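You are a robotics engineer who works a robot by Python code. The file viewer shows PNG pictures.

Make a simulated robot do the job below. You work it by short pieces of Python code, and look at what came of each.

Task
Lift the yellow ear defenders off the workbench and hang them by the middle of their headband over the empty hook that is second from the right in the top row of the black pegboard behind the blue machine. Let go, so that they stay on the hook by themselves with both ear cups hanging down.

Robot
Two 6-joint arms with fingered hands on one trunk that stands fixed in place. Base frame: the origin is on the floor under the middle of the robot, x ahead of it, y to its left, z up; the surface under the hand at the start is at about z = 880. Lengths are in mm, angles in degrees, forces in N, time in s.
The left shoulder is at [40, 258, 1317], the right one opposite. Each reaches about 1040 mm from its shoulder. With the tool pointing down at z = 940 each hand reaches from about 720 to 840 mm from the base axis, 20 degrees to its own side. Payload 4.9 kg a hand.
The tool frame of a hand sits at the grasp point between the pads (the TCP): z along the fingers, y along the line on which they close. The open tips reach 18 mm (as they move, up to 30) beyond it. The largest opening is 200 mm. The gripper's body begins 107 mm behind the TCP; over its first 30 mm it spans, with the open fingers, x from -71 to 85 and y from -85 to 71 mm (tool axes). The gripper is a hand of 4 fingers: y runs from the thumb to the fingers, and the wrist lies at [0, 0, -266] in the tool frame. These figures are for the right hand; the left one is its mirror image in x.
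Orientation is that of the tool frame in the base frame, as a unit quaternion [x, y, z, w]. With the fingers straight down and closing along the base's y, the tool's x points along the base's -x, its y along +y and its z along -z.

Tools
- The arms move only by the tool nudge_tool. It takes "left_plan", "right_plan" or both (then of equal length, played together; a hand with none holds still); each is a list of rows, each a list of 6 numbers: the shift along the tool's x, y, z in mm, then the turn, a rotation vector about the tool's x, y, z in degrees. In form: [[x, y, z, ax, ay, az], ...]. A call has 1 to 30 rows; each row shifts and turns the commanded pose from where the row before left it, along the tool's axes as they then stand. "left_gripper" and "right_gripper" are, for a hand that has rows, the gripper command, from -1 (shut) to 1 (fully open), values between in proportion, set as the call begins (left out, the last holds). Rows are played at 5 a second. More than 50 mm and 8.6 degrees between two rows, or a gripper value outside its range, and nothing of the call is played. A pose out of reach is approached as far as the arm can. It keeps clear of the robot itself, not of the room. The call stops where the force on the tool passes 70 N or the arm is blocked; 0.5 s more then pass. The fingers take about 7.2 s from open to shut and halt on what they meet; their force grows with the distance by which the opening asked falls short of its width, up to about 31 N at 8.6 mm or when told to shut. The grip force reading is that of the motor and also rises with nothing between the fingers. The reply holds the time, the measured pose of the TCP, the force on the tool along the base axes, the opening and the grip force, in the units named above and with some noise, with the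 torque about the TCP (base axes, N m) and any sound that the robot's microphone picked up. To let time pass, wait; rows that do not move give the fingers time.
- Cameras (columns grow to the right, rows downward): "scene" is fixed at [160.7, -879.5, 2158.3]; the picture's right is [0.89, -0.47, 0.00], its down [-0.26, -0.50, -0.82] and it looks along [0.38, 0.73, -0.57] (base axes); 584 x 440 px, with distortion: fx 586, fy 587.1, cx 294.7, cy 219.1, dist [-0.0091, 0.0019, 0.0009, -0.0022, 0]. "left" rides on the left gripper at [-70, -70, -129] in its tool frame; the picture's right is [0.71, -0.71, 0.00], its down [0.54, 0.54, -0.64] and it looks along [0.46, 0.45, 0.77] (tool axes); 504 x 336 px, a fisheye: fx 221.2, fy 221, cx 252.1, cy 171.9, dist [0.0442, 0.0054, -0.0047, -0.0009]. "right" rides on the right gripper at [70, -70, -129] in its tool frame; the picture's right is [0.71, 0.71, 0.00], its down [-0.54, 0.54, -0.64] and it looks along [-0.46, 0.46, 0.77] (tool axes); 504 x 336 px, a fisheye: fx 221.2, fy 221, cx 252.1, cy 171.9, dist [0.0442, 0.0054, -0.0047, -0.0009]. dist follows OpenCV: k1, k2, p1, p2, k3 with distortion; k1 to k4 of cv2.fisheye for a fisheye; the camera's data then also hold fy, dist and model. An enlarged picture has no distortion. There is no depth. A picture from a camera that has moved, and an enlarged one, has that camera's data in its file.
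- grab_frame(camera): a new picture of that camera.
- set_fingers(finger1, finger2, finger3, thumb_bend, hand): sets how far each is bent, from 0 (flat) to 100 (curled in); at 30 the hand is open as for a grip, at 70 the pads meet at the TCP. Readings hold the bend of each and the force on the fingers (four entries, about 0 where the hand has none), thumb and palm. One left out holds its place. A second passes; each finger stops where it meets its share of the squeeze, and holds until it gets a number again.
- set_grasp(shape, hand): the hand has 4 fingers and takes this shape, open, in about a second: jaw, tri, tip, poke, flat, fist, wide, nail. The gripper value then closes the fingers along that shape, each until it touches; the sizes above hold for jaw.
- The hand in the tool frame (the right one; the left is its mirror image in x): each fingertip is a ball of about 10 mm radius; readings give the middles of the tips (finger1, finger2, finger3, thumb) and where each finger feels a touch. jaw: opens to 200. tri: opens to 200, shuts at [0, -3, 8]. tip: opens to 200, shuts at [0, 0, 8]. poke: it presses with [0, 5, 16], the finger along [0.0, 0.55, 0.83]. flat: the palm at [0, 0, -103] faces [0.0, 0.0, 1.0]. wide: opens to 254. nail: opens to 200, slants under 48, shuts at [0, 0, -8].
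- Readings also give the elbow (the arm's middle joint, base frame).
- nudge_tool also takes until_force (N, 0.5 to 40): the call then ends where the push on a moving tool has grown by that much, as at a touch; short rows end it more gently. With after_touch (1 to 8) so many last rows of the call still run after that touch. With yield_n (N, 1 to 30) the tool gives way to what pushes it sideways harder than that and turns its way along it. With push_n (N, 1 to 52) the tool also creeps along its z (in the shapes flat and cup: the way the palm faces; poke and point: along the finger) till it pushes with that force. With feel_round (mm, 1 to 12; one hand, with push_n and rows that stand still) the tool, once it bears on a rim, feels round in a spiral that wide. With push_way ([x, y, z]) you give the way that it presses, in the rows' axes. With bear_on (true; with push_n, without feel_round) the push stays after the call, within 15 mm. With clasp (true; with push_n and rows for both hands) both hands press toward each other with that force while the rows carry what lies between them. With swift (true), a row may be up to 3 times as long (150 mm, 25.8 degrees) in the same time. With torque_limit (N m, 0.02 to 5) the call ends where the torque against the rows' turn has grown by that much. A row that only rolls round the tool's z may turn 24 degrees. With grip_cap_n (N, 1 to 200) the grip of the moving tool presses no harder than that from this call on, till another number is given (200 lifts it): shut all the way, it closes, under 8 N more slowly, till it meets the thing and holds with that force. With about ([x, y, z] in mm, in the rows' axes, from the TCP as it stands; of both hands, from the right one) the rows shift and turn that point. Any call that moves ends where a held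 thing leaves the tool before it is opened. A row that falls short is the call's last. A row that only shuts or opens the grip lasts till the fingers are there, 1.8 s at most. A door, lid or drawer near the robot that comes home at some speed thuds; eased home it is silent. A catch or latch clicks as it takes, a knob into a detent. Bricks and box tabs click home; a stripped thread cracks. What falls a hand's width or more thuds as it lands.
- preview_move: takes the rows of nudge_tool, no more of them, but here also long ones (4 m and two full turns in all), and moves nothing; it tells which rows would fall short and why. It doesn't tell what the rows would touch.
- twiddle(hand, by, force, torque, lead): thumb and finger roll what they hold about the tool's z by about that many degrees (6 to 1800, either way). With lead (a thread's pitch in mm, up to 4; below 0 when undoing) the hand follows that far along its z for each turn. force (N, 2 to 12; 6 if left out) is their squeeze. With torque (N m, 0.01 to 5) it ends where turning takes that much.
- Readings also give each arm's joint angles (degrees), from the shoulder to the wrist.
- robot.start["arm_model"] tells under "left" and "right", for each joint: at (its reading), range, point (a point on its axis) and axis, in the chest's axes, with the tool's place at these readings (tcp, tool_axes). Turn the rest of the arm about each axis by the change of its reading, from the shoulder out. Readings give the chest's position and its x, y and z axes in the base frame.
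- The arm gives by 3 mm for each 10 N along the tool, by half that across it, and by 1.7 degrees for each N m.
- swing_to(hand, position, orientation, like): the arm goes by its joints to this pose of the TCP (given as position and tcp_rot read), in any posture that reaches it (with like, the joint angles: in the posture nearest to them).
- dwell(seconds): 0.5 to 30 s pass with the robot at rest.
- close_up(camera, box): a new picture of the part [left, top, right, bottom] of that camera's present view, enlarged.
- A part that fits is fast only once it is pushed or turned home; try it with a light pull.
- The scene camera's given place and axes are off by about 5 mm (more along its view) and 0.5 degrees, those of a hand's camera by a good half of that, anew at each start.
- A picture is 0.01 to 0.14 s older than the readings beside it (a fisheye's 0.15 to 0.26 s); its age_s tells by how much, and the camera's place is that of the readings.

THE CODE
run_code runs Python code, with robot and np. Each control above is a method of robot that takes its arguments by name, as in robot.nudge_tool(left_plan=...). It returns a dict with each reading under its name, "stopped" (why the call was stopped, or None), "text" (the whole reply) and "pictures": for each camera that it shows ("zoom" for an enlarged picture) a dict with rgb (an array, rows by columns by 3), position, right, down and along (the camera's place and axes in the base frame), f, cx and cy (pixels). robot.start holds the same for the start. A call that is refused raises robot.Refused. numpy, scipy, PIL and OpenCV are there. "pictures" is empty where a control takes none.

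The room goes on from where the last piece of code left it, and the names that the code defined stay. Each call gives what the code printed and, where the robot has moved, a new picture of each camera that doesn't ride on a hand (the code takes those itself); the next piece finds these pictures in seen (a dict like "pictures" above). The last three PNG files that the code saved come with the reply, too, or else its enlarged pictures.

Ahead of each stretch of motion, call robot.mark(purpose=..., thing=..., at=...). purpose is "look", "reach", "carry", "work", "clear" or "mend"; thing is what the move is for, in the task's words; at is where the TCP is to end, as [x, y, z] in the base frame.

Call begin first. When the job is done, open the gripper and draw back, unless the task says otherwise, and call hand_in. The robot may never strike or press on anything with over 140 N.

Request:
begin()

```text
The code runs in /workdir/runs/start0.
time_s: 0.0
left_position: [340.1, 566.3, 1559.6]
left_tcp_rot: [0.0, 1.0, 0.0, 0.001]
left_force: [0.0, 0.5, 0.0]
left_moment: [-0.03, 0.0, 0.01]
left_opening: 199.7
left_grasp_force: 0.0
left_shape: jaw
left_bend: [30.0, 30.0, 30.0, 30.0]
left_finger forces: [0.0, 0.1, 0.1, 0.1, 0.0, 0.1]
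left_fingertips: [[-110.3, 0.4, 8.7], [-0.3, 110.1, 8.6], [110.4, 0.6, 7.8], [-0.4, -110.4, 7.6]]
left_joint angles: [12.0, 144.6, 0.0, 71.2, -109.9, 159.8, -172.5]
left_elbow: [8.7, 473.5, 1622.3]
right_position: [433.2, -660.9, 1404.9]
right_tcp_rot: [0.0, 1.0, 0.0, 0.0]
right_force: [0.0, 0.3, 0.1]
right_moment: [0.03, -0.03, -0.03]
right_opening: 200.0
right_grasp_force: 0.0
right_shape: jaw
right_bend: [30.0, 30.0, 30.0, 30.0]
right_finger forces: [0.0, 0.0, 0.0, 0.0, 0.0, 0.1]
right_fingertips: [[109.2, 0.1, 8.4], [-0.3, 109.0, 7.8], [-109.5, -0.9, 7.9], [0.5, -110.3, 7.3]]
right_joint angles: [1.0, 130.7, 0.0, 71.2, -97.8, 129.5, 28.8]
right_elbow: [68.0, -541.5, 1560.8]
chest position: [0.2, -0.5, 1317.7]
chest axes: [[1.0, 0.0, 0.0], [0.0, 1.0, 0.0], [0.0, 0.0, 1.0]]
at 0 s; pictures: scene
```

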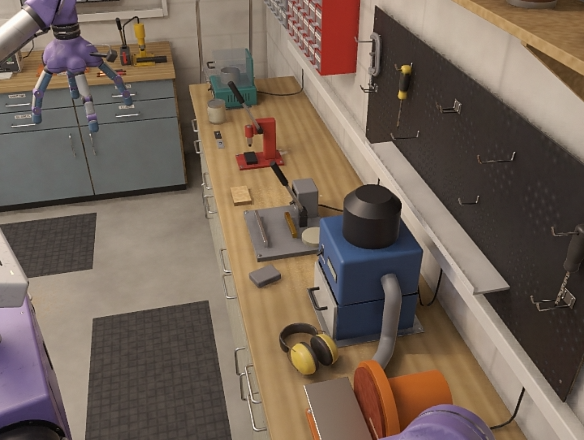

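```python
from PIL import Image
import cv2, json
print(robot.start.keys())
print(json.dumps(robot.start['arm_model'],default=str))
p=robot.start['pictures']['scene']
print({k:v for k,v in p.items() if k!='rgb'})
def save(p,name,s=1):
    im=Image.fromarray(np.array(p['rgb']).astype(np.uint8))
    if s!=1: im=im.resize((int(im.width*s),int(im.height*s)),Image.LANCZOS)
    im.save(name)
save(p,'scene.png',2)
r=robot.grab_frame(camera='left'); L0=r['pictures']['left']; save(L0,'l0.png',2)
r=robot.grab_frame(camera='right'); R0=r['pictures']['right']; save(R0,'r0.png',2)
print(r['text'])
print({k:v for k,v in R0.items() if k!='rgb'})
```

```text
dict_keys(['stopped', 'text', 'time_s', 'left_position', 'left_tcp_rot', 'left_force', 'left_moment', 'left_opening', 'left_grasp_force', 'left_shape', 'left_bend', 'left_finger forces', 'left_fingertips', 'left_joint angles', 'left_elbow', 'right_position', 'right_tcp_rot', 'right_force', 'right_moment', 'right_opening', 'right_grasp_force', 'right_shape', 'right_bend', 'right_finger forces', 'right_fingertips', 'right_joint angles', 'right_elbow', 'chest position', 'chest axes', 'pictures', 'arm_model'])
{"left": {"at": [12.05, 144.61, 0.0, 71.21, -109.88, 159.79, -172.46], "range": [[-66.0, 170.0], [-23.0, 147.0], [0.0, 0.0], [2.0, 144.0], [-164.0, 164.0], [-164.0, 164.0], [-172.0, 172.0]], "point": [[40.0, 181.6, 0.0], [40.0, 258.1, 0.0], [21.0, 322.9, 89.3], [8.5, 474.2, 304.4], [103.8, 515.9, 384.7], [339.5, 566.3, 507.7], [339.5, 566.4, 452.7]], "axis": [[0.0, -1.0, 0.0], [0.978, 0.0, 0.2087], [0.0, 0.0, 0.0], [0.1209, 0.8153, -0.5663], [-0.8711, -0.1865, -0.4544], [-0.8589, 0.1131, 0.4994], [-0.0009, -0.0005, 1.0]], "slides": [false, false, false, false, false, false, false], "tcp": [339.7, 566.5, 241.9], "tool_axes": [[-1.0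, -0.0004, -0.0009], [-0.0004, 1.0, 0.0005], [0.0009, 0.0005, -1.0]]}, "right": {"at": [1.03, 130.69, 0.0, 71.16, -97.78, 129.51, 28.75], "range": [[-66.0, 170.0], [-23.0, 147.0], [0.0, 0.0], [2.0, 144.0], [-164.0, 164.0], [-164.0, 164.0], [-172.0, 172.0]], "point": [[40.0, -181.7, 0.0], [40.0, -258.1, 0.0], [38.7, -343.0, 73.0], [68.4, -541.1, 243.8], [177.5, -595.8, 292.8], [432.4, -662.0, 354.3], [432.5, -662.0, 299.3]], "axis": [[0.0, -1.0, 0.0], [-0.9998, 0.0, -0.0179], [0.0, 0.0, 0.0], [-0.0136, 0.652, 0.7581], [0.9425, -0.2448, 0.2274], [0.7595, 0.4168, -0.4995], [0.0007, 0.0004, -1.0]], "slides": [false, false, false, false, false, false, false], "tcp": [432.6, -661.9, 88.6], "tool_axes": [[-1.0, -0.0001, -0.0007], [-0.0001, 1.0, 0.0004], [0.0007, 0.0004, -1.0]]}}
{'position': array([ 160.7, -879.5, 2158.3]), 'right': array([ 0.8852, -0.4652,  0.    ]), 'down': array([-0.2646, -0.5036, -0.8224]), 'along': array([ 0.3826,  0.728 , -0.5689]), 'f': 586.0, 'cx': 294.7, 'cy': 219.1, 'fy': 587.1, 'dist': array([-0.0091,  0.0019,  0.0009, -0.0022,  0.    ]), 'model': 'radial', 'age_s': 0.104}
taken
{'position': array([ 363.2, -731. , 1533.9]), 'right': array([-0.7061,  0.7081, -0.0017]), 'down': array([0.5409, 0.541 , 0.644 ]), 'along': array([ 0.4569,  0.4539, -0.765 ]), 'f': 221.2, 'cx': 252.1, 'cy': 171.9, 'fy': 221.0, 'dist': array([ 0.0442,  0.0054, -0.0047, -0.0009]), 'model': 'fisheye', 'age_s': 0.201}
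at 0 s; pictures: scene.png, l0.png, r0.png
```

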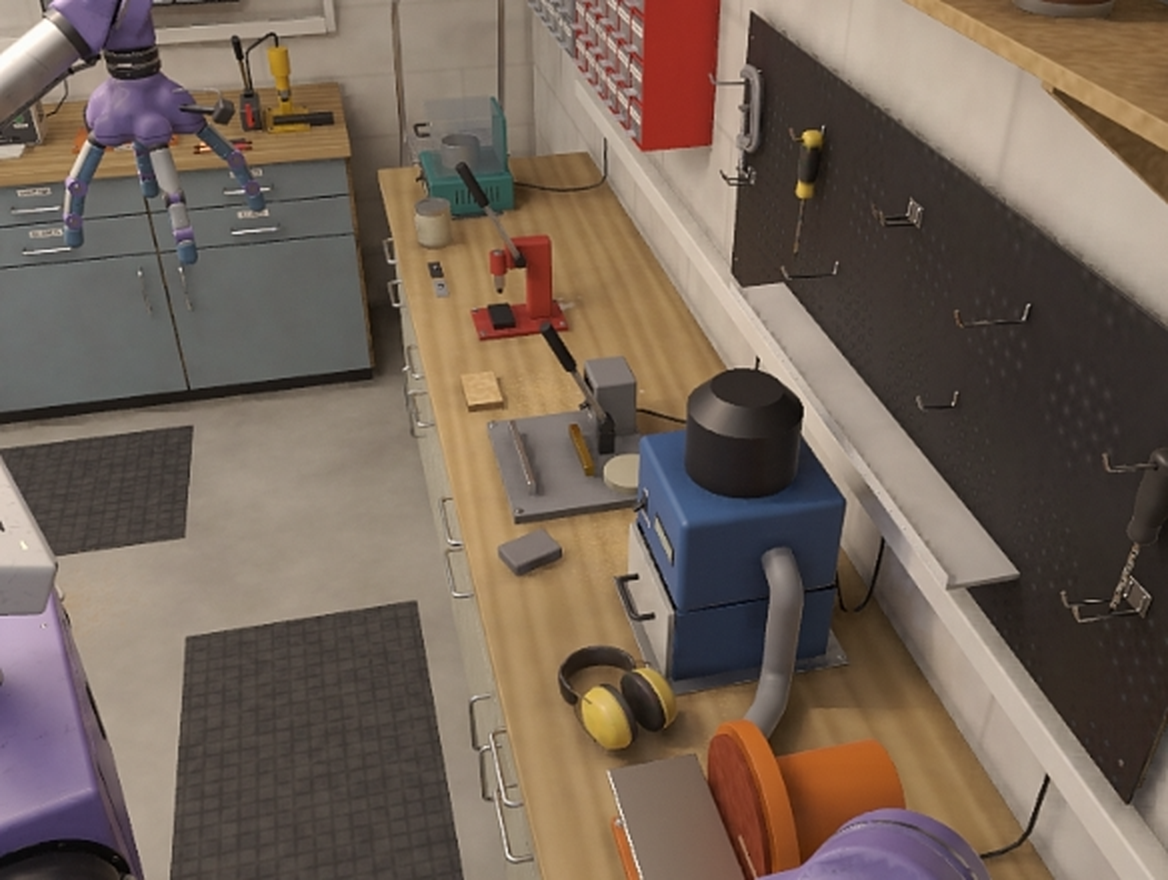

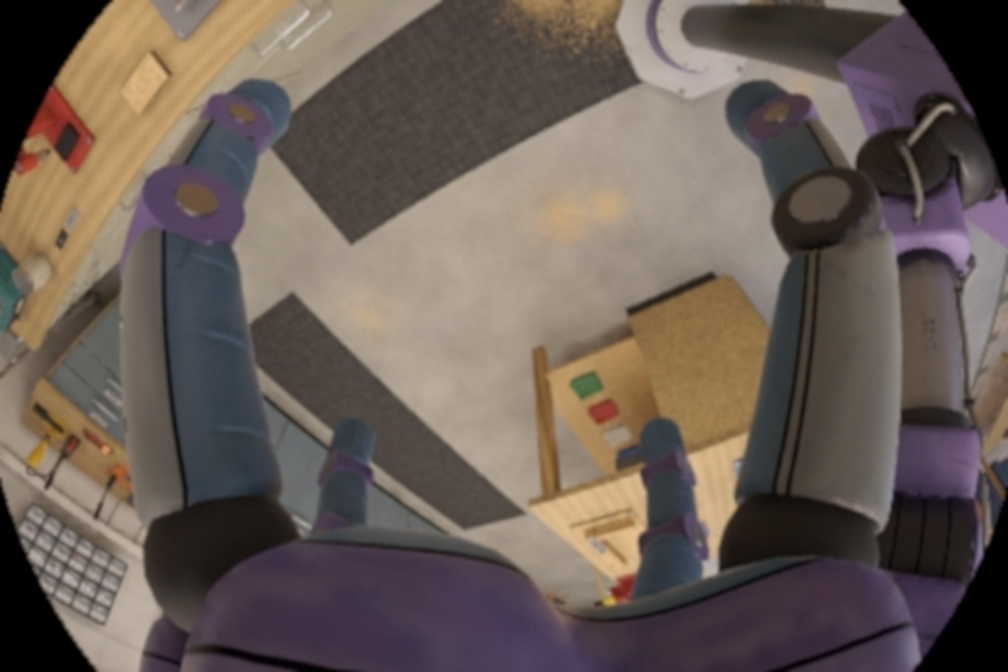

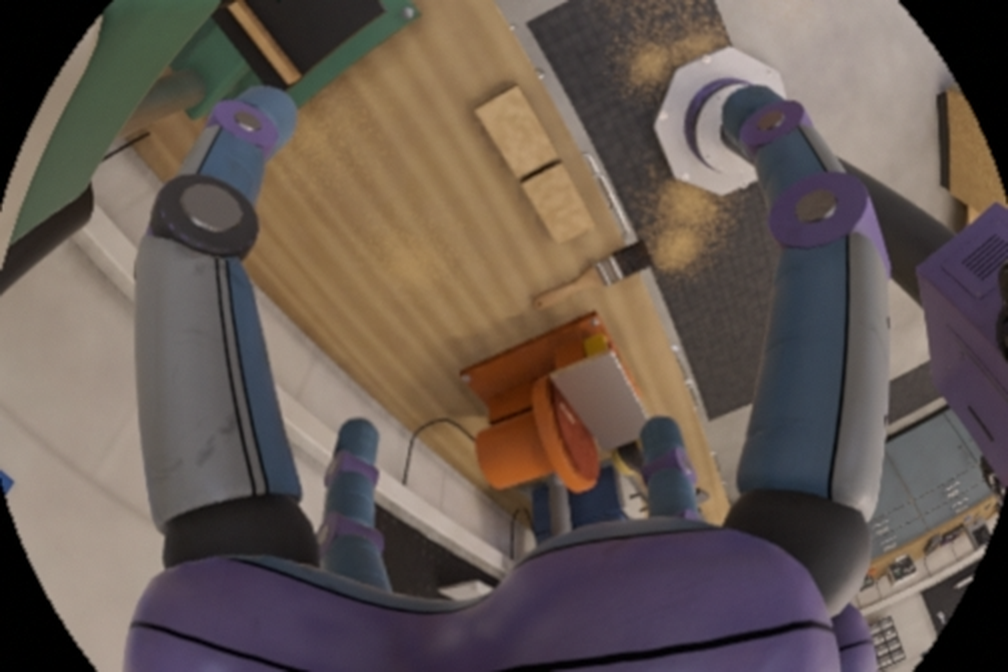

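```python
def zoom(cam,box,name):
    r=robot.close_up(camera=cam,box=box); z=r['pictures']['zoom']; save(z,name); print(name,z['rgb'].shape,{k:v for k,v in z.items() if k!='rgb'}); return z
Z1=zoom('scene',[260,305,360,385],'z1.png')
Z2=zoom('scene',[340,0,584,200],'z2.png')
Z3=zoom('scene',[424,130,584,330],'z3.png')
```

```text
z1.png (443, 584, 3) {'position': array([ 160.7, -879.5, 2158.3]), 'right': array([ 0.8852, -0.4652,  0.    ]), 'down': array([-0.2646, -0.5036, -0.8224]), 'along': array([ 0.3826,  0.728 , -0.5689]), 'f': 3243.4, 'cx': 206.5, 'cy': -474.4, 'age_s': 0.104}
z2.png (443, 584, 3) {'position': array([ 160.7, -879.5, 2158.3]), 'right': array([ 0.8852, -0.4652,  0.    ]), 'down': array([-0.2646, -0.5036, -0.8224]), 'along': array([ 0.3826,  0.728 , -0.5689]), 'f': 1290.0, 'cx': -66.3, 'cy': 484.7, 'age_s': 0.104}
z3.png (443, 584, 3) {'position': array([ 160.7, -879.5, 2158.3]), 'right': array([ 0.8852, -0.4652,  0.    ]), 'down': array([-0.2646, -0.5036, -0.8224]), 'along': array([ 0.3826,  0.728 , -0.5689]), 'f': 1294.2, 'cx': -68.4, 'cy': 197.6, 'age_s': 0.104}
at 0 s; pictures: z1.png, z2.png, z3.png
```

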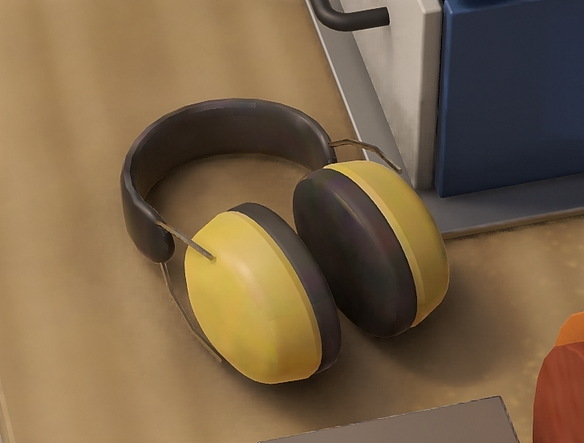

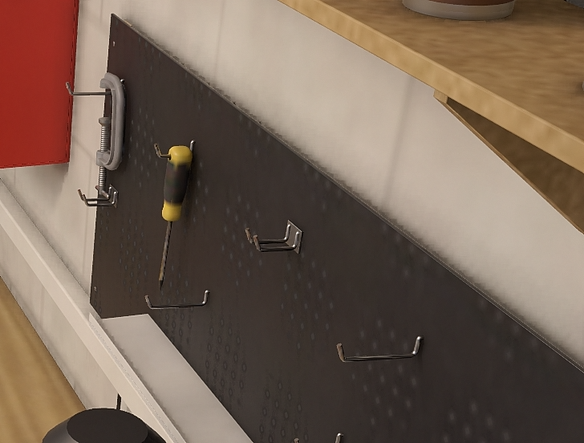

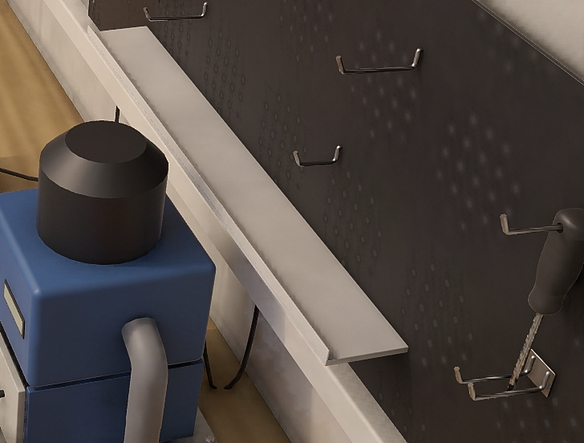

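```python
S=robot.start['pictures']['scene']
def ray(p,u,v):
    f=p['f'];fy=p.get('fy',f)
    K=np.array([[f,0,p['cx']],[0,fy,p['cy']],[0,0,1.]])
    pt=np.array([[[u,v]]],float)
    if p.get('model')=='fisheye': x,y=cv2.fisheye.undistortPoints(pt,K,np.array(p['dist'],float))[0,0]
    elif p.get('model')=='radial': x,y=cv2.undistortPoints(pt,K,np.array(p['dist'],float))[0,0]
    else: x=(u-p['cx'])/f;y=(v-p['cy'])/fy
    d=x*np.array(p['right'])+y*np.array(p['down'])+np.array(p['along'])
    return np.array(p['position'],float),d/np.linalg.norm(d)
def hit(p,u,v,ax,val):
    o,d=ray(p,u,v); return o+d*(val-o[ax])/d[ax]
def proj(p,P):
    P=np.atleast_2d(np.array(P,float))-np.array(p['position'])
    Rm=np.array([p['right'],p['down'],p['along']]); Q=P@Rm.T
    f=p['f'];fy=p.get('fy',f)
    K=np.array([[f,0,p['cx']],[0,fy,p['cy']],[0,0,1.]])
    if p.get('model')=='fisheye':
        r=np.hypot(Q[:,0],Q[:,1]); th=np.arctan2(r,Q[:,2]); k=p['dist']
        td=th*(1+k[0]*th**2+k[1]*th**4+k[2]*th**6+k[3]*th**8)
        return np.c_[f*td*Q[:,0]/r+p['cx'],fy*td*Q[:,1]/r+p['cy']]
    D=np.array(p['dist'],float) if p.get('model')=='radial' else np.zeros(5)
    return cv2.projectPoints(Q,np.zeros(3),np.zeros(3),K,D)[0][:,0]
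np.set_printoptions(precision=1,suppress=True)
print('bench front edge',[hit(S,u/2,v/2,2,880) for u,v in [(379,170),(440,440),(490,660),(540,875)]])
print('bench back edge',[hit(S,u/2,v/2,2,880) for u,v in [(590,153),(720,360),(900,640),(1045,875)]])
print('ear def',[hit(Z1,u,v,2,z) for u,v,z in [(230,100,930),(125,170,930),(332,145,930),(265,300,920),(375,245,920)]])
print('blue base',[hit(S,u/2,v/2,2,880) for u,v in [(672,695),(847,662),(615,578)]])
for X in [850,900,950,1000]:
    print(X,'board corners',[hit(S,u/2,v/2,0,X) for u,v in [(752,11),(732,275),(1130,802),(1167,325)]])
    print('   hooks',[hit(Z2,u,v,0,X) for u,v in [(122,92),(192,153),(295,243),(416,354),(206,303)]],[hit(Z3,u,v,0,X) for u,v in [(565,228),(415,67),(336,161),(540,385)]])
```

```text
bench front edge [array([1114.7, 2229.9,  880. ]), array([764.8, 883.9, 880. ]), array([615.6, 307.3, 880. ]), array([521.8, -61.1, 880. ])]
bench back edge [array([1711.4, 2066.4,  880. ]), array([1401.5,  885.2,  880. ]), array([1190.4,   52.1,  880. ]), array([1080. , -356.4,  880. ])]
ear def [array([748.9, 212.8, 930. ]), array([677. , 193.4, 930. ]), array([780.5, 159.1, 930. ]), array([703.4,  90.4, 920. ]), array([770.4,  96.4, 920. ])]
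blue base [array([821.8, 119.2, 880. ]), array([1089.1,   53. ,  880. ]), array([870.9, 381.7, 880. ])]
850 board corners [array([ 850. ,   89.3, 1850.8]), array([ 850. ,   89.6, 1564.3]), array([ 850. , -534.7, 1358.9]), array([ 850. , -434.9, 1760.3])]
   hooks [array([ 850. ,   67. , 1787.6]), array([ 850. ,  -40.4, 1765.9]), array([ 850. , -178.1, 1737.9]), array([ 850. , -316.1, 1706.2]), array([ 850. ,  -83.4, 1643.6])] [array([ 850. , -463.6, 1657.5]), array([ 850. , -315.8, 1705.6]), array([ 850. , -262.4, 1594.1]), array([ 850. , -483.9, 1534.7])]
900 board corners [array([ 900. ,  159.5, 1828.5]), array([ 900. ,  159.9, 1521.2]), array([ 900. , -509.7, 1300.9]), array([ 900. , -402.7, 1731.4])]
   hooks [array([ 900. ,  135.7, 1760.7]), array([ 900. ,   20.5, 1737.4]), array([ 900. , -127.2, 1707.4]), array([ 900. , -275.3, 1673.4]), array([ 900. ,  -25.6, 1606.2])] [array([ 900. , -433.4, 1621.2]), array([ 900. , -275. , 1672.8]), array([ 900. , -217.6, 1553.2]), array([ 900. , -455.2, 1489.4])]
950 board corners [array([ 950. ,  229.8, 1806.2]), array([ 950. ,  230.2, 1478.1]), array([ 950. , -484.6, 1242.9]), array([ 950. , -370.4, 1702.6])]
   hooks [array([ 950. ,  204.3, 1733.8]), array([ 950. ,   81.3, 1709. ]), array([ 950. ,  -76.3, 1676.9]), array([ 950. , -234.4, 1640.6]), array([ 950. ,   32.1, 1568.9])] [array([ 950. , -403.3, 1584.8]), array([ 950. , -234.1, 1640. ]), array([ 950. , -172.8, 1512.3]), array([ 950. , -426.5, 1444.2])]
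1000 board corners [array([1000. ,  300.1, 1783.9]), array([1000. ,  300.5, 1435. ]), array([1000. , -459.6, 1184.9]), array([1000. , -338.2, 1673.7])]
   hooks [array([1000.,  273., 1707.]), array([1000. ,  142.2, 1680.5]), array([1000. ,  -25.4, 1646.4]), array([1000. , -193.5, 1607.8]), array([1000. ,   89.9, 1531.6])] [array([1000. , -373.1, 1548.5]), array([1000. , -193.2, 1607.1]), array([1000. , -128.1, 1471.4]), array([1000. , -397.8, 1398.9])]
at 0 s; pictures: none, as the robot has not moved
```

```python
a=np.radians(14.55)
U=np.array([np.cos(a),-np.sin(a),0]);V=np.array([np.sin(a),np.cos(a),0]);Zz=np.array([0,0,1.])
B=np.array([U,V,Zz])
def hitn(p,u,v,n,val):
    o,d=ray(p,u,v); return o+d*(val-o@n)/(d@n)
for X in [1100,1125,1150]:
    print(X,'board corners',[B@hitn(S,u/2,v/2,U,X) for u,v in [(752,11),(732,275),(1130,802),(1167,325)]])
    print('   hooks',[B@hitn(Z2,u,v,U,X) for u,v in [(122,92),(192,153),(295,243),(416,354),(206,303)]],[B@hitn(Z3,u,v,U,X) for u,v in [(565,228),(415,67),(336,161),(540,385)]])
    print('  target',hitn(Z2,416,354,U,X))
print('right cam bench edge',[B@hit(R0,u/2,v/2,2,880) for u,v in [(497,5),(560,130),(620,240),(690,410),(720,500)]])
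print('right cam bench back edge',[B@hit(R0,u/2,v/2,2,880) for u,v in [(265,295),(340,365),(410,432),(490,500)]])
print('left cam',[B@hit(L0,u/2,v/2,2,880) for u,v in [(280,5),(200,85),(110,210),(25,350)]])
Z4=zoom('scene',[465,135,535,185],'z4.png')
Z5=zoom('scene',[490,160,584,420],'z5.png')
Z6=zoom('scene',[230,170,460,440],'z6.png')
```

```text
1100 board corners [array([1100. , 1085.5, 1633.4]), array([1100. , 1086.5, 1144. ]), array([1100. , -179.2, 1162.1]), array([1100. ,  -24.9, 1640. ])]
   hooks [array([1100. , 1024.5, 1533.8]), array([1100. ,  751.2, 1536.2]), array([1100. ,  444.7, 1538.8]), array([1100. ,  177.9, 1536.1]), array([1100. ,  650.6, 1361.2])] [array([1100. ,  -70.7, 1514.4]), array([1100. ,  178.5, 1535.2]), array([1100. ,  277.5, 1361.3]), array([1100. , -102.4, 1363.7])]
  target [1109.4 -104.1 1536.1]
1125 board corners [array([1125. , 1151. , 1615.3]), array([1125. , 1152. , 1108.9]), array([1125. , -157.3, 1127.7]), array([1125. ,    2.2, 1622. ])]
   hooks [array([1125. , 1087.9, 1512.2]), array([1125. ,  805.1, 1514.7]), array([1125. ,  488.1, 1517.4]), array([1125. ,  212.1, 1514.6]), array([1125. ,  701.1, 1333.6])] [array([1125. ,  -45.1, 1492.1]), array([1125. ,  212.7, 1513.7]), array([1125. ,  315.2, 1333.8]), array([1125. ,  -77.9, 1336.2])]
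  target [1142.2  -77.3 1514.6]
1150 board corners [array([1150. , 1216.5, 1597.1]), array([1150. , 1217.6, 1073.9]), array([1150. , -135.5, 1093.2]), array([1150. ,   29.4, 1604.1])]
   hooks [array([1150. , 1151.3, 1490.6]), array([1150. ,  859.1, 1493.3]), array([1150. ,  531.5, 1496. ]), array([1150. ,  246.3, 1493.1]), array([1150. ,  751.6, 1306.1])] [array([1150. ,  -19.5, 1469.9]), array([1150. ,  246.8, 1492.1]), array([1150. ,  352.8, 1306.3]), array([1150. ,  -53.4, 1308.7])]
  target [1175.   -50.5 1493.1]
right cam bench edge [array([ 528.4, -648.6,  880. ]), array([ 540.5, -450.5,  880. ]), array([ 535.2, -239.6,  880. ]), array([541. , 256.4, 880. ]), array([549.9, 780. , 880. ])]
right cam bench back edge [array([1150.5, -482.1,  880. ]), array([1143.3, -267.5,  880. ]), array([1150.6,  -18.9,  880. ]), array([1152.4,  347.2,  880. ])]
left cam [array([535.9, 874.2, 880. ]), array([ 538.3, 1101.1,  880. ]), array([ 531.6, 1533.2,  880. ]), array([ 577.3, 2503.3,  880. ])]
z4.png (443, 584, 3) {'position': array([ 160.7, -879.5, 2158.3]), 'right': array([ 0.9, -0.5,  0. ]), 'down': array([-0.3, -0.5, -0.8]), 'along': array([ 0.4,  0.7, -0.6]), 'f': 4842.2, 'cx': -1411.5, 'cy': 711.1, 'age_s': 0.104}
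z5.png (443, 584, 3) {'position': array([ 160.7, -879.5, 2158.3]), 'right': array([ 0.9, -0.5,  0. ]), 'down': array([-0.3, -0.5, -0.8]), 'along': array([ 0.4,  0.7, -0.6]), 'f': 995.6, 'cx': 82.0, 'cy': 100.8, 'age_s': 0.104}
z6.png (443, 584, 3) {'position': array([ 160.7, -879.5, 2158.3]), 'right': array([ 0.9, -0.5,  0. ]), 'down': array([-0.3, -0.5, -0.8]), 'along': array([ 0.4,  0.7, -0.6]), 'f': 960.6, 'cx': 208.8, 'cy': 80.5, 'age_s': 0.104}
at 0 s; pictures: z4.png, z5.png, z6.png
```

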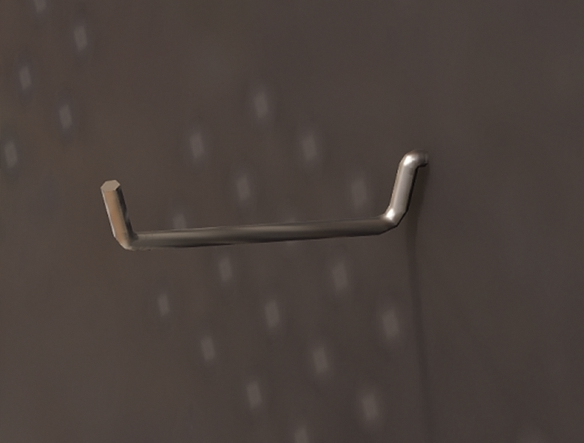

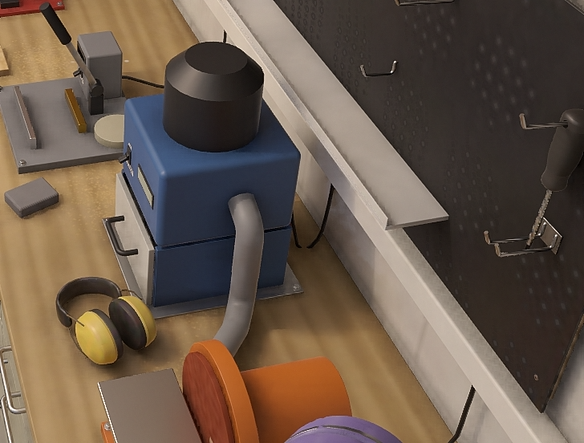

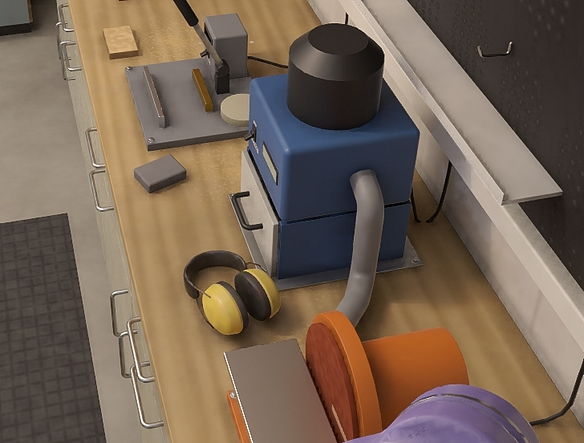

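```python
pts=[(196,145),(180,222),(164,303),(261,104),(243,187),(226,270),(208,348),(308,146),(272,314),(253,393),(359,190),(340,276),(320,358),(301,437),(390,324),(370,405)]
for q in pts: print(q,B@hitn(Z4,*q,U,1125))
print('hook into board',B@hitn(Z4,424,159,U,1125))
v0=(B@hitn(Z4,424,159,U,1125))[1]
for q in [(411,162),(395,218),(385,226),(133,241),(122,232),(111,187)]: print(q,B@hitn(Z4,*q,V,v0))
from scipy.spatial.transform import Rotation as Rot
st=robot.start
Rl=Rot.from_quat(st['left_tcp_rot']).as_matrix()
tips=np.array(st['left_position'])+np.array(st['left_fingertips'])@Rl.T
Z7=zoom('scene',[10,40,150,145],'z7.png')
im=np.array(Z7['rgb']).astype(np.uint8).copy()
im=cv2.resize(im,None,fx=2,fy=2,interpolation=cv2.INTER_CUBIC)
for t,q in zip(tips,proj(Z7,tips)):
    rr=10*Z7['f']/((t-Z7['position'])@Z7['along'])
    print(q,rr); cv2.circle(im,(int(q[0]*2),int(q[1]*2)),int(rr*2),(255,0,0),1)
Image.fromarray(im).save('z7.png')
```

```text
(196, 145) [1125.   313.4 1485.3]
(180, 222) [1125.   313.3 1459.7]
(164, 303) [1125.   312.6 1432.4]
(261, 104) [1125.   286.2 1512.7]
(243, 187) [1125.   286.1 1485.8]
(226, 270) [1125.   285.5 1458.7]
(208, 348) [1125.   285.9 1432.1]
(308, 146) [1125.   260.  1512.7]
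(272, 314) [1125.   258.9 1458.8]
(253, 393) [1125.   259.4 1432.1]
(359, 190) [1125.   232.5 1513.2]
(340, 276) [1125.   232.  1486.2]
(320, 358) [1125.   232.3 1459.4]
(301, 437) [1125.   232.5 1433.1]
(390, 324) [1125.   205.2 1485.8]
(370, 405) [1125.   205.3 1459.7]
hook into board [1125.   207.8 1535.8]
(411, 162) [1121.2  207.8 1535.3]
(395, 218) [1120.4  207.8 1518.2]
(385, 226) [1117.9  207.8 1516.1]
(133, 241) [1041.8  207.8 1521.1]
(122, 232) [1037.9  207.8 1524.3]
(111, 187) [1031.8  207.8 1538.8]
z7.png (443, 584, 3) {'position': array([ 160.7, -879.5, 2158.3]), 'right': array([ 0.9, -0.5,  0. ]), 'down': array([-0.3, -0.5, -0.8]), 'along': array([ 0.4,  0.7, -0.6]), 'f': 2443.6, 'cx': 1186.8, 'cy': 749.2, 'age_s': 0.104}
[512.7 254.3] 16.19239240622936
[294.8 225.3] 15.796268531783475
[137.4 324.3] 17.153509858547597
[372.1 358.7] 17.631964259401762
at 0 s; pictures: z7.png
```

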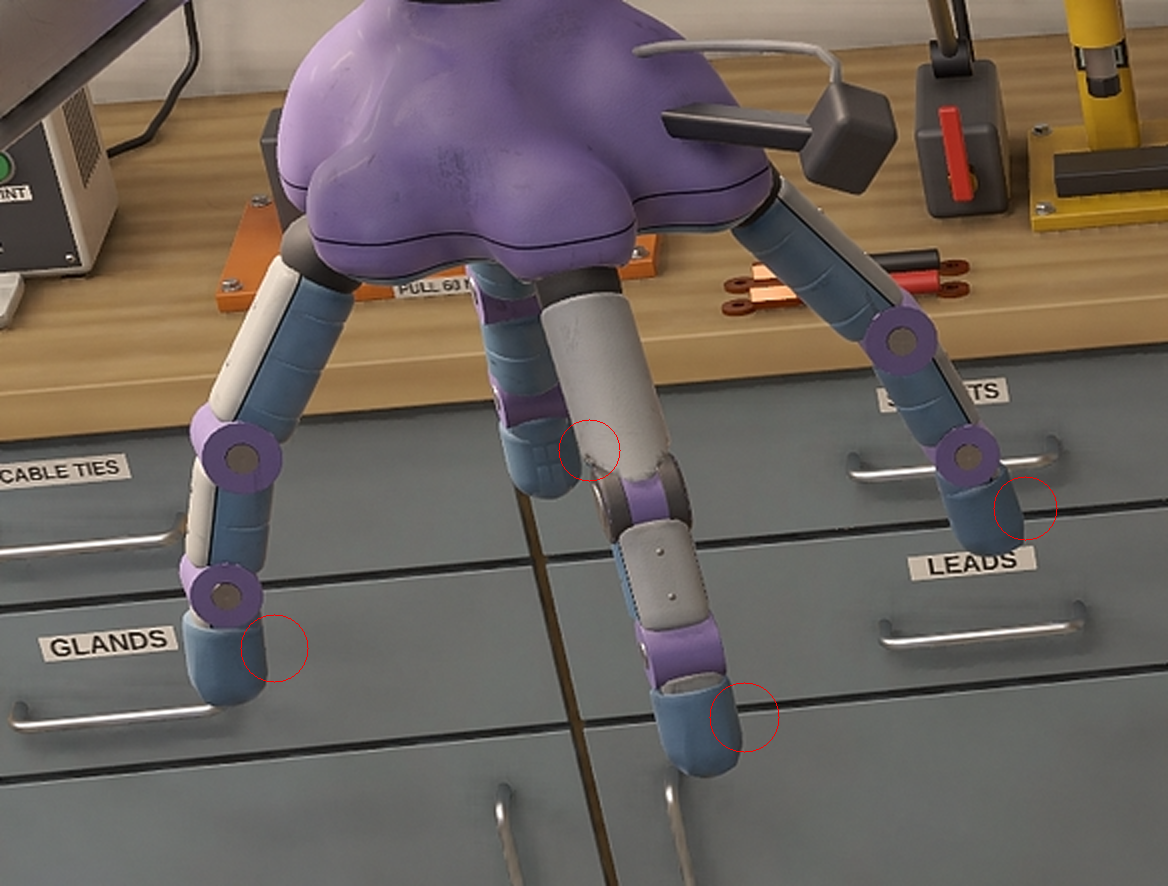

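```python
Z8=zoom('left',[0,0,130,110],'z8.png')
Z9=zoom('right',[190,140,370,310],'z9.png')
Z10=zoom('scene',[190,90,340,270],'z10.png')
```

```text
z8.png (504, 504, 3) {'position': array([ 410. ,  496.7, 1688.7]), 'right': array([-0.7, -0.7,  0. ]), 'down': array([-0.5,  0.5,  0.6]), 'along': array([-0.5,  0.5, -0.8]), 'f': 275.6, 'cx': 590.8, 'cy': 590.8, 'age_s': 0.236}
z9.png (504, 504, 3) {'position': array([ 363.2, -731. , 1533.9]), 'right': array([-0.7,  0.7, -0. ]), 'down': array([0.5, 0.5, 0.6]), 'along': array([ 0.5,  0.5, -0.8]), 'f': 508.5, 'cx': 165.4, 'cy': 93.7, 'age_s': 0.201}
z10.png (443, 584, 3) {'position': array([ 160.7, -879.5, 2158.3]), 'right': array([ 0.9, -0.5,  0. ]), 'down': array([-0.3, -0.5, -0.8]), 'along': array([ 0.4,  0.7, -0.6]), 'f': 1443.2, 'cx': 364.7, 'cy': 317.7, 'age_s': 0.104}
at 0 s; pictures: z8.png, z9.png, z10.png
```

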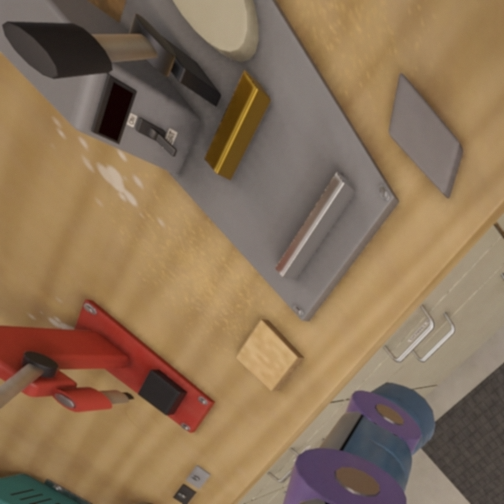

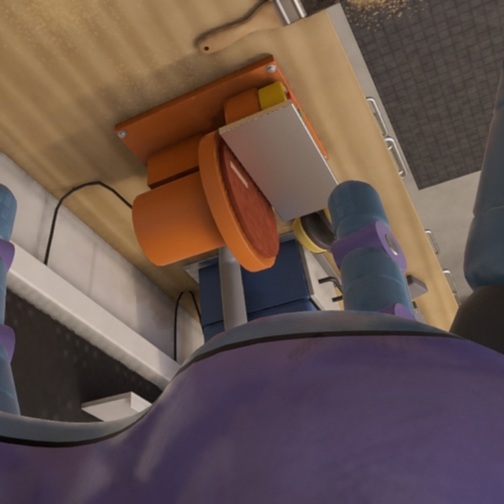

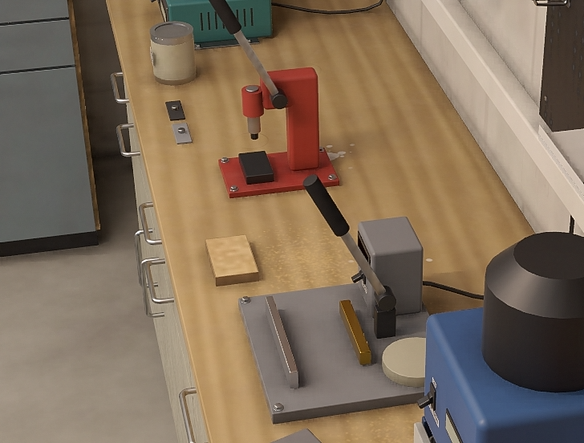

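```python
from scipy.optimize import least_squares
def corr(p,c):
    q=dict(p); Rm=Rot.from_rotvec(np.radians(c[:3])).as_matrix()
    for k in ['right','down','along']: q[k]=Rm@np.array(p[k],float)
    q['position']=np.array(p['position'],float)+c[3:6]; return q
def tri(obs):
    A=np.zeros((3,3));b=np.zeros(3);rs=[]
    for p,u,v in obs:
        o,d=ray(p,u,v);M=np.eye(3)-np.outer(d,d);A+=M;b+=M@o;rs.append((o,M))
    P=np.linalg.solve(A,b); return P,np.array([np.linalg.norm(M@(P-o)) for o,M in rs])
tipobs=np.array([(988,522),(544,466),(228,670),(702,741)])/2
pairs=[((278,407),(384,195)),((245,299),(301,311)),((234,188),(203,401)),((224,160),(190,428)),((332,177),(90,308))]
def res(c):
    r=list((proj(corr(Z7,c),tips)-tipobs).ravel()/2.5)
    for s,l in pairs:
        P,e=tri([(corr(Z10,c),*s),(Z8,*l)]); r.append(e[0]*2/8)
    return np.r_[r,c[:3]/0.4,c[3:]/5]
CS=least_squares(res,np.zeros(6)+1e-3).x;print(np.round(CS,2).tolist(),res(CS))
for s,l in pairs:
    P,e=tri([(corr(Z10,CS),*s),(Z8,*l)]);print(P,B@P,e)
Sc=corr(S,CS)
print('front',[B@hit(Sc,u/2,v/2,2,880) for u,v in [(379,170),(440,440),(490,660),(540,875)]])
print('back',[B@hit(Sc,u/2,v/2,2,880) for u,v in [(590,153),(720,360),(900,640),(1045,875)]])
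# sander table corners, tray corners
for s,r_ in [((Z6,223,352),(328,208)),((Z6,297,338),(286,221)),((Z3,408,348),(82,406)),((Z3,329,352),(131,394))]:
    P,e=tri([(corr(s[0],CS),*s[1:]),(Z9,*r_)]);print(P,B@P,e)
print('board bottom edge by right cam')
for X in [1075,1100,1125,1150]:
    print(X,[B@hitn(Z9,u,v,U,X) for u,v in [(12,290),(80,337),(150,385)]],[B@hitn(Sc,u/2,v/2,U,X) for u,v in [(732,275),(1130,802)]])
```

```text
[0.03, 0.15, -0.43, 4.09, 2.99, 1.79] [-0.7  0.4  0.5  0.4  0.4 -0.1  0.1 -1.   0.   0.4  0.1  0.7  0.   0.1
  0.4 -1.1  0.8  0.6  0.4]
[809.2 593.6 898.6] [634.1 777.9 898.6] [0.2 0.2]
[875.2 855.4 904.5] [ 632.2 1047.9  904.5] [1.8 1.8]
[1013.1 1208.   890.1] [ 677.1 1423.8  890.1] [0.3 0.3]
[1036.7 1310.6  888.9] [ 674.2 1529.   888.9] [3. 3.]
[1183.1 1157.6  892.3] [ 854.4 1417.7  892.3] [0.1 0.1]
front [array([ 543. , 2443.9,  880. ]), array([ 532.1, 1052.2,  880. ]), array([528. , 456.1, 880. ]), array([527. ,  75.6, 880. ])]
back [array([1161.1, 2426.7,  880. ]), array([1148.8, 1206.3,  880. ]), array([1147.4,  347.3,  880. ]), array([1140.1,  -75.7,  880. ])]
[ 646.3  -48.5 1006. ] [ 637.7  115.4 1006. ] [16.1 16.1]
[ 731.8  -82.9 1016.6] [ 729.2  103.6 1016.6] [4.5 4.5]
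[1110.9 -183.5 1230.1] [1121.4  101.5 1230.1] [4.9 4.9]
[1041.4 -140.1 1219.1] [1043.2  126.1 1219.1] [4.6 4.6]
board bottom edge by right cam
1075 [array([1075. , -136.7, 1156.4]), array([1075. ,   26.8, 1159.5]), array([1075. ,  242.1, 1163. ])] [array([1075. ,  982.6, 1198.6]), array([1075. , -206.9, 1203.5])]
1100 [array([1100. , -114.5, 1138.9]), array([1100. ,   56.6, 1142.2]), array([1100. ,  281.9, 1145.8])] [array([1100., 1047., 1164.]), array([1100. , -185.3, 1169.2])]
1125 [array([1125. ,  -92.2, 1121.4]), array([1125. ,   86.4, 1124.9]), array([1125. ,  321.6, 1128.6])] [array([1125. , 1111.3, 1129.4]), array([1125. , -163.7, 1134.8])]
1150 [array([1150.,  -70., 1104.]), array([1150. ,  116.2, 1107.5]), array([1150. ,  361.4, 1111.5])] [array([1150. , 1175.7, 1094.9]), array([1150. , -142.2, 1100.4])]
at 0 s; pictures: none, as the robot has not moved
```

```python
Z11=zoom('right',[200,255,280,325],'z11.png')
Z12=zoom('scene',[410,245,520,325],'z12.png')
Z13=zoom('right',[130,200,240,310],'z13.png')
```

```text
z11.png (504, 504, 3) {'position': array([ 363.2, -731. , 1533.9]), 'right': array([-0.7,  0.7, -0. ]), 'down': array([0.5, 0.5, 0.6]), 'along': array([ 0.5,  0.5, -0.8]), 'f': 1173.6, 'cx': 329.5, 'cy': -460.9, 'age_s': 0.201}
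z12.png (443, 584, 3) {'position': array([ 160.7, -879.5, 2158.3]), 'right': array([ 0.9, -0.5,  0. ]), 'down': array([-0.3, -0.5, -0.8]), 'along': array([ 0.4,  0.7, -0.6]), 'f': 3089.8, 'cx': -608.9, 'cy': -126.1, 'age_s': 0.104}
z13.png (504, 504, 3) {'position': array([ 363.2, -731. , 1533.9]), 'right': array([-0.7,  0.7, -0. ]), 'down': array([0.5, 0.5, 0.6]), 'along': array([ 0.5,  0.5, -0.8]), 'f': 764.8, 'cx': 538.9, 'cy': -98.0, 'age_s': 0.201}
at 0 s; pictures: z11.png, z12.png, z13.png
```

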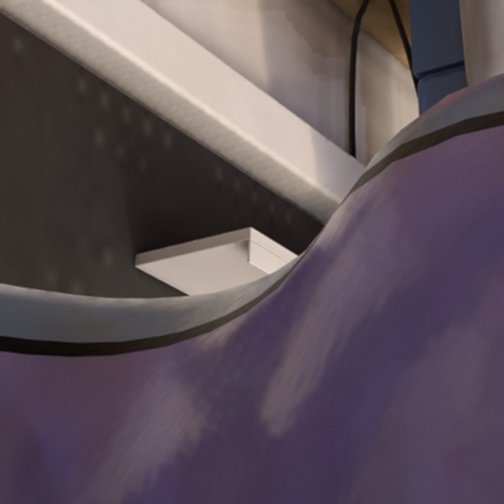

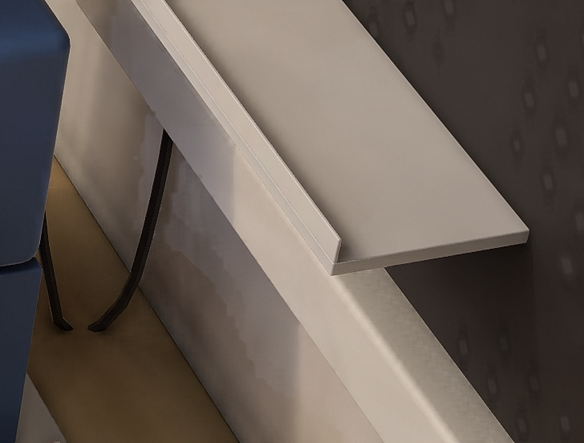

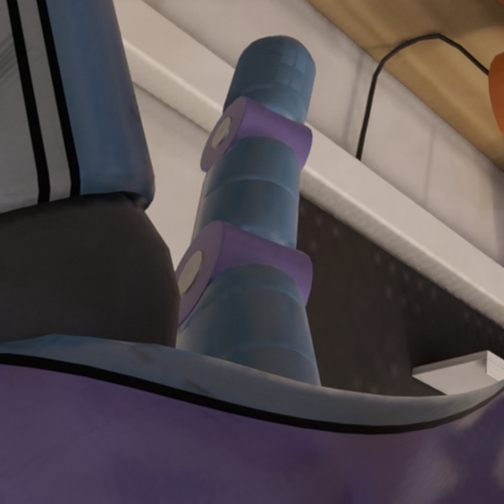

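```python
pr=[((529,230),(136,266)),((526,242),(136,253)),((331,275),(250,227))]
for s,r_ in pr:
    P,e=tri([(corr(Z12,CS),*s),(Z11,*r_)]);print(P,B@P,e)
for X in [1100,1125,1150]:
    print(X,[B@hitn(Z11,u,v,U,X) for u,v in [(0,14),(160,120),(322,224)]],[B@hitn(corr(Z12,CS),u,v,U,X) for u,v in [(386,268),(515,436)]])
print([B@hit(corr(Z12,CS),u,v,2,880) for u,v in [(57,158),(236,438)]],[B@hit(Z13,u,v,2,880) for u,v in [(305,2),(490,158)]])
save(Z1,'z1.png',2)
Z14=zoom('scene',[280,340,500,440],'z14.png')
Z15=zoom('right',[260,170,340,250],'z15.png')
```

```text
[1107.3 -186.2 1235.4] [1118.6   98.  1235.4] [4.7 4.7]
[1109.4 -185.3 1226.6] [1120.4   99.3 1226.6] [4.3 4.3]
[1015.5 -162.1 1227.8] [1023.6   98.2 1227.8] [3.7 3.7]
1100 [array([1100. ,  -89.2, 1142.4]), array([1100. ,   91.1, 1143.1]), array([1100. ,  327.6, 1141.4])] [array([1100. ,  157.8, 1162.6]), array([1100. ,   41.1, 1164.2])]
1125 [array([1125. ,  -65.9, 1125. ]), array([1125. ,  122.4, 1125.8]), array([1125. ,  369.4, 1124. ])] [array([1125. ,  191.3, 1128. ]), array([1125. ,   70.6, 1129.7])]
1150 [array([1150. ,  -42.5, 1107.7]), array([1150. ,  153.7, 1108.5]), array([1150. ,  411.2, 1106.6])] [array([1150. ,  224.8, 1093.4]), array([1150. ,  100. , 1095.1])]
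[array([1150.8,  576.5,  880. ]), array([1149.1,  319.9,  880. ])] [array([1152.6, -150.1,  880. ]), array([1145.9,  267.4,  880. ])]
z14.png (443, 584, 3) {'position': array([ 160.7, -879.5, 2158.3]), 'right': array([ 0.9, -0.5,  0. ]), 'down': array([-0.3, -0.5, -0.8]), 'along': array([ 0.4,  0.7, -0.6]), 'f': 1549.4, 'cx': 38.5, 'cy': -149.5, 'age_s': 0.104}
z15.png (504, 504, 3) {'position': array([ 363.2, -731. , 1533.9]), 'right': array([-0.7,  0.7, -0. ]), 'down': array([0.5, 0.5, 0.6]), 'along': array([ 0.5,  0.5, -0.8]), 'f': 1267.5, 'cx': -45.5, 'cy': 13.3, 'age_s': 0.201}
at 0 s; pictures: z1.png, z14.png, z15.png
```

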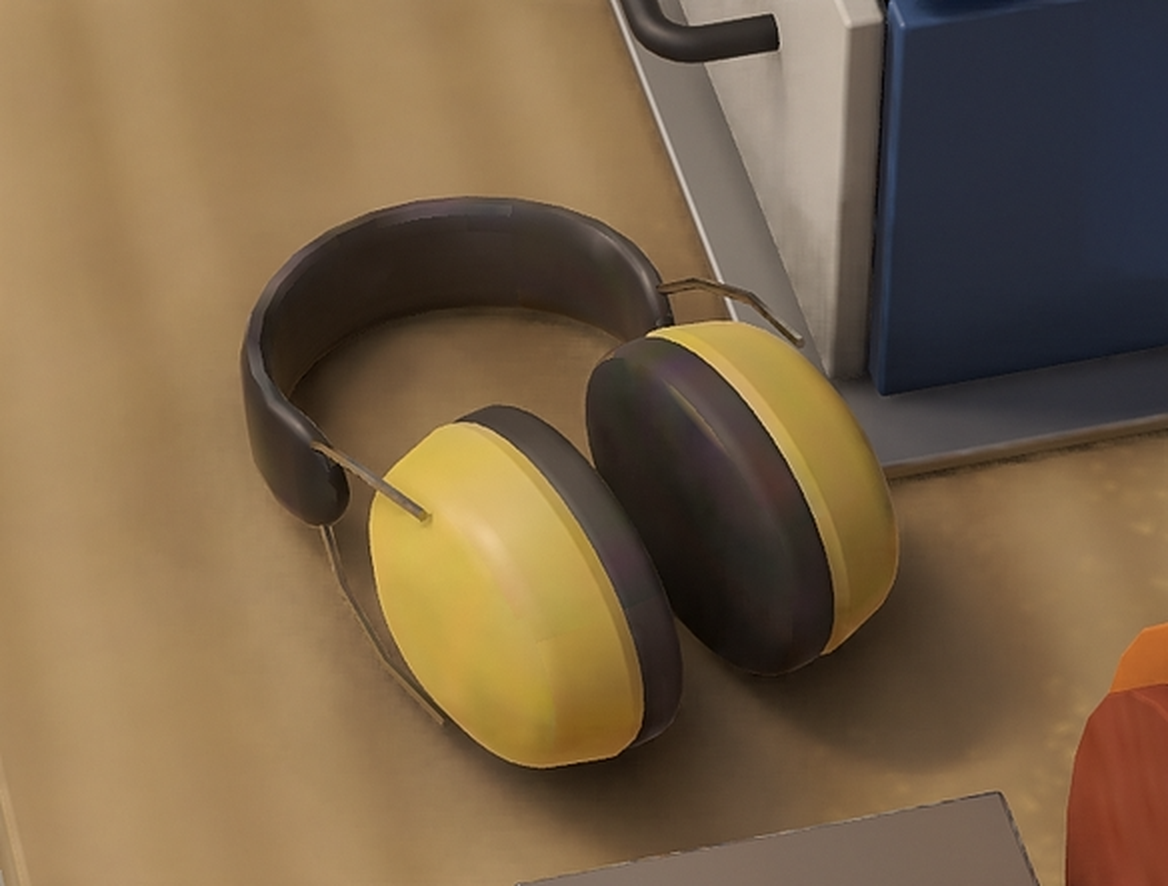

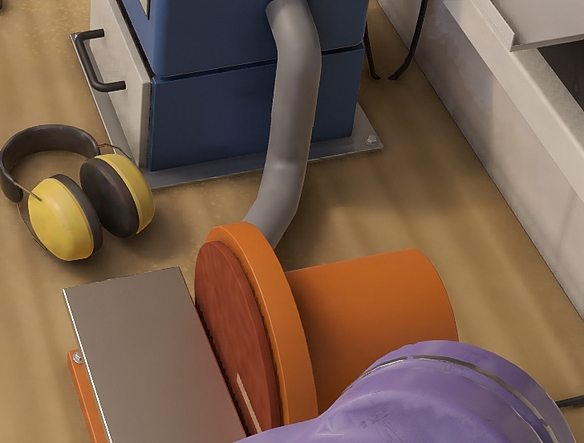

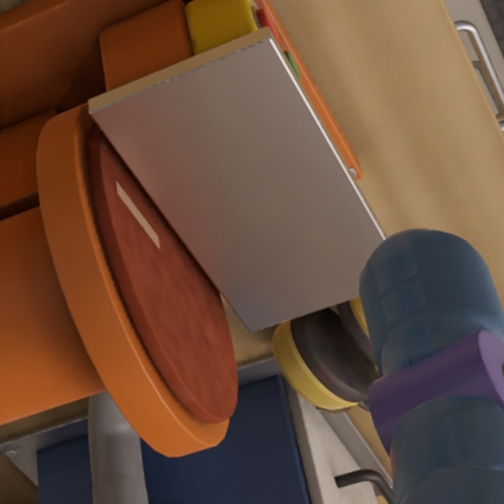

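```python
Z1c=corr(Z1,CS)
def objframe(yaw,tilt):
    y=np.radians(yaw);t=np.radians(tilt)
    eu=np.array([np.cos(y)*np.cos(t),np.sin(y)*np.cos(t),-np.sin(t)])
    el=np.array([-np.sin(y),np.cos(y),0]); n=np.cross(el,eu)
    return np.c_[n,el,eu]   # object axes: n (to the wall when hung), left, up
th=np.linspace(0,2*np.pi,361)
def curves(p):
    x,y,yaw,a_,b_,lr,lo,so,lc,sc,Rb,hb,wb,lp,bp=p
    tilt=np.degrees(np.arctan((b_-wb)/(hb+Rb)))
    Ro=objframe(yaw,tilt);C=np.array([x,y,880+b_])
    E=lambda l,s:np.c_[b_*s*np.cos(th),0*th+l,a_*s*np.sin(th)]
    ph=np.radians(np.linspace(-5,185,191))
    Bd=lambda n,r:np.c_[0*ph+n,r*np.cos(ph),hb+r*np.sin(ph)]
    d=dict(rimL=E(lr,1),rimR=E(-lr,1),outL=E(lo,so),outR=E(-lo,so),cuL=E(lc,sc),cuR=E(-lc,sc),bt=Bd(-wb,Rb),bb=Bd(wb-2,Rb-3),piv=np.array([[-bp,lp,0],[bp,lp,0],[-bp,-lp,0]]))
    return {k:C+v@Ro.T for k,v in d.items()},C,Ro,tilt
obs={'rimL':[(460,421),(500,440),(550,490),(600,565),(635,650),(643,700),(637,745)],
'cuL':[(497,405),(545,425),(600,485),(650,560),(680,650),(675,715)],
'cuR':[(625,343),(590,385),(588,440),(700,640),(745,671),(790,672)],
'rimR':[(665,330),(715,358),(770,425),(818,515),(841,600),(826,653)],
'outL':[(380,480),(370,540),(390,630),(440,710),(480,745)],
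'outR':[(760,328),(820,375),(865,440),(897,520)],
'bt':[(265,385),(252,335),(285,275),(350,225),(440,205),(520,207),(600,230)],
'bb':[(290,395),(330,345),(400,315),(480,305),(560,315),(620,340)]}
def dist_curve(cv,q):
    a0=cv[:-1];d=cv[1:]-a0;t=np.clip(((q-a0)*d).sum(1)/((d*d).sum(1)+1e-9),0,1);return np.linalg.norm(a0+d*t[:,None]-q,axis=1).min()
p0=np.array([748,90,110,48,38,28,58,.7,12,.95,62,55,22,50,38.])
def res(p):
    c=curves(p)[0];r=[]
    for k,o in obs.items():
        cv=proj(Z1c,c[k])*2; r+=[dist_curve(cv,np.array(q))/4 for q in o]
    r+=list((proj(Z1c,c['piv'])*2-np.array([(428,516),(443,722),(801,343)])).ravel()/6)
    return np.r_[r,(p-p0)/np.array([50,50,30,15,15,15,15,.3,10,.1,20,20,10,20,15])]
PM=least_squares(res,p0).x;print(np.round(PM,2).tolist());c,C0,Ro0,tilt=curves(PM);print(C0,B@C0,tilt)
im=cv2.resize(np.array(Z1['rgb']).astype(np.uint8),None,fx=2,fy=2,interpolation=cv2.INTER_CUBIC)
for k,v in c.items():
    q=(proj(Z1c,v)*2).astype(np.int32)
    if k=='piv': [cv2.circle(im,tuple(map(int,w)),5,(0,255,0),1) for w in q]
    else: cv2.polylines(im,[q],False,(255,0,0),1)
Image.fromarray(im).save('fit.png')
Z4c=corr(Z4,CS)
h0=B@hitn(Z4c,424,159,U,1123);print(h0)
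for q in [(411,162),(395,218),(385,226),(133,241),(122,232),(111,187)]: print(q,B@hitn(Z4c,*q,V,h0[1]),hitn(Z4c,*q,V,h0[1]))
```

```text
[743.44, 95.23, 93.1, 50.95, 41.41, 29.33, 52.88, 0.84, 17.93, 1.0, 53.08, 83.45, 16.53, 56.06, 33.05]
[743.4  95.2 921.4] [695.7 278.9 921.4] 10.326578884376042
[1123.   191.  1544.8]
(411, 162) [1119.2  191.  1544.3] [1131.3  -96.3 1544.3]
(395, 218) [1118.4  191.  1527.5] [1130.6  -96.1 1527.5]
(385, 226) [1115.9  191.  1525.4] [1128.2  -95.4 1525.4]
(133, 241) [1040.6  191.  1530.9] [1055.2  -76.5 1530.9]
(122, 232) [1036.7  191.  1534.1] [1051.5  -75.5 1534.1]
(111, 187) [1030.8  191.  1548.3] [1045.7  -74.1 1548.3]
at 0 s; pictures: fit.png
```

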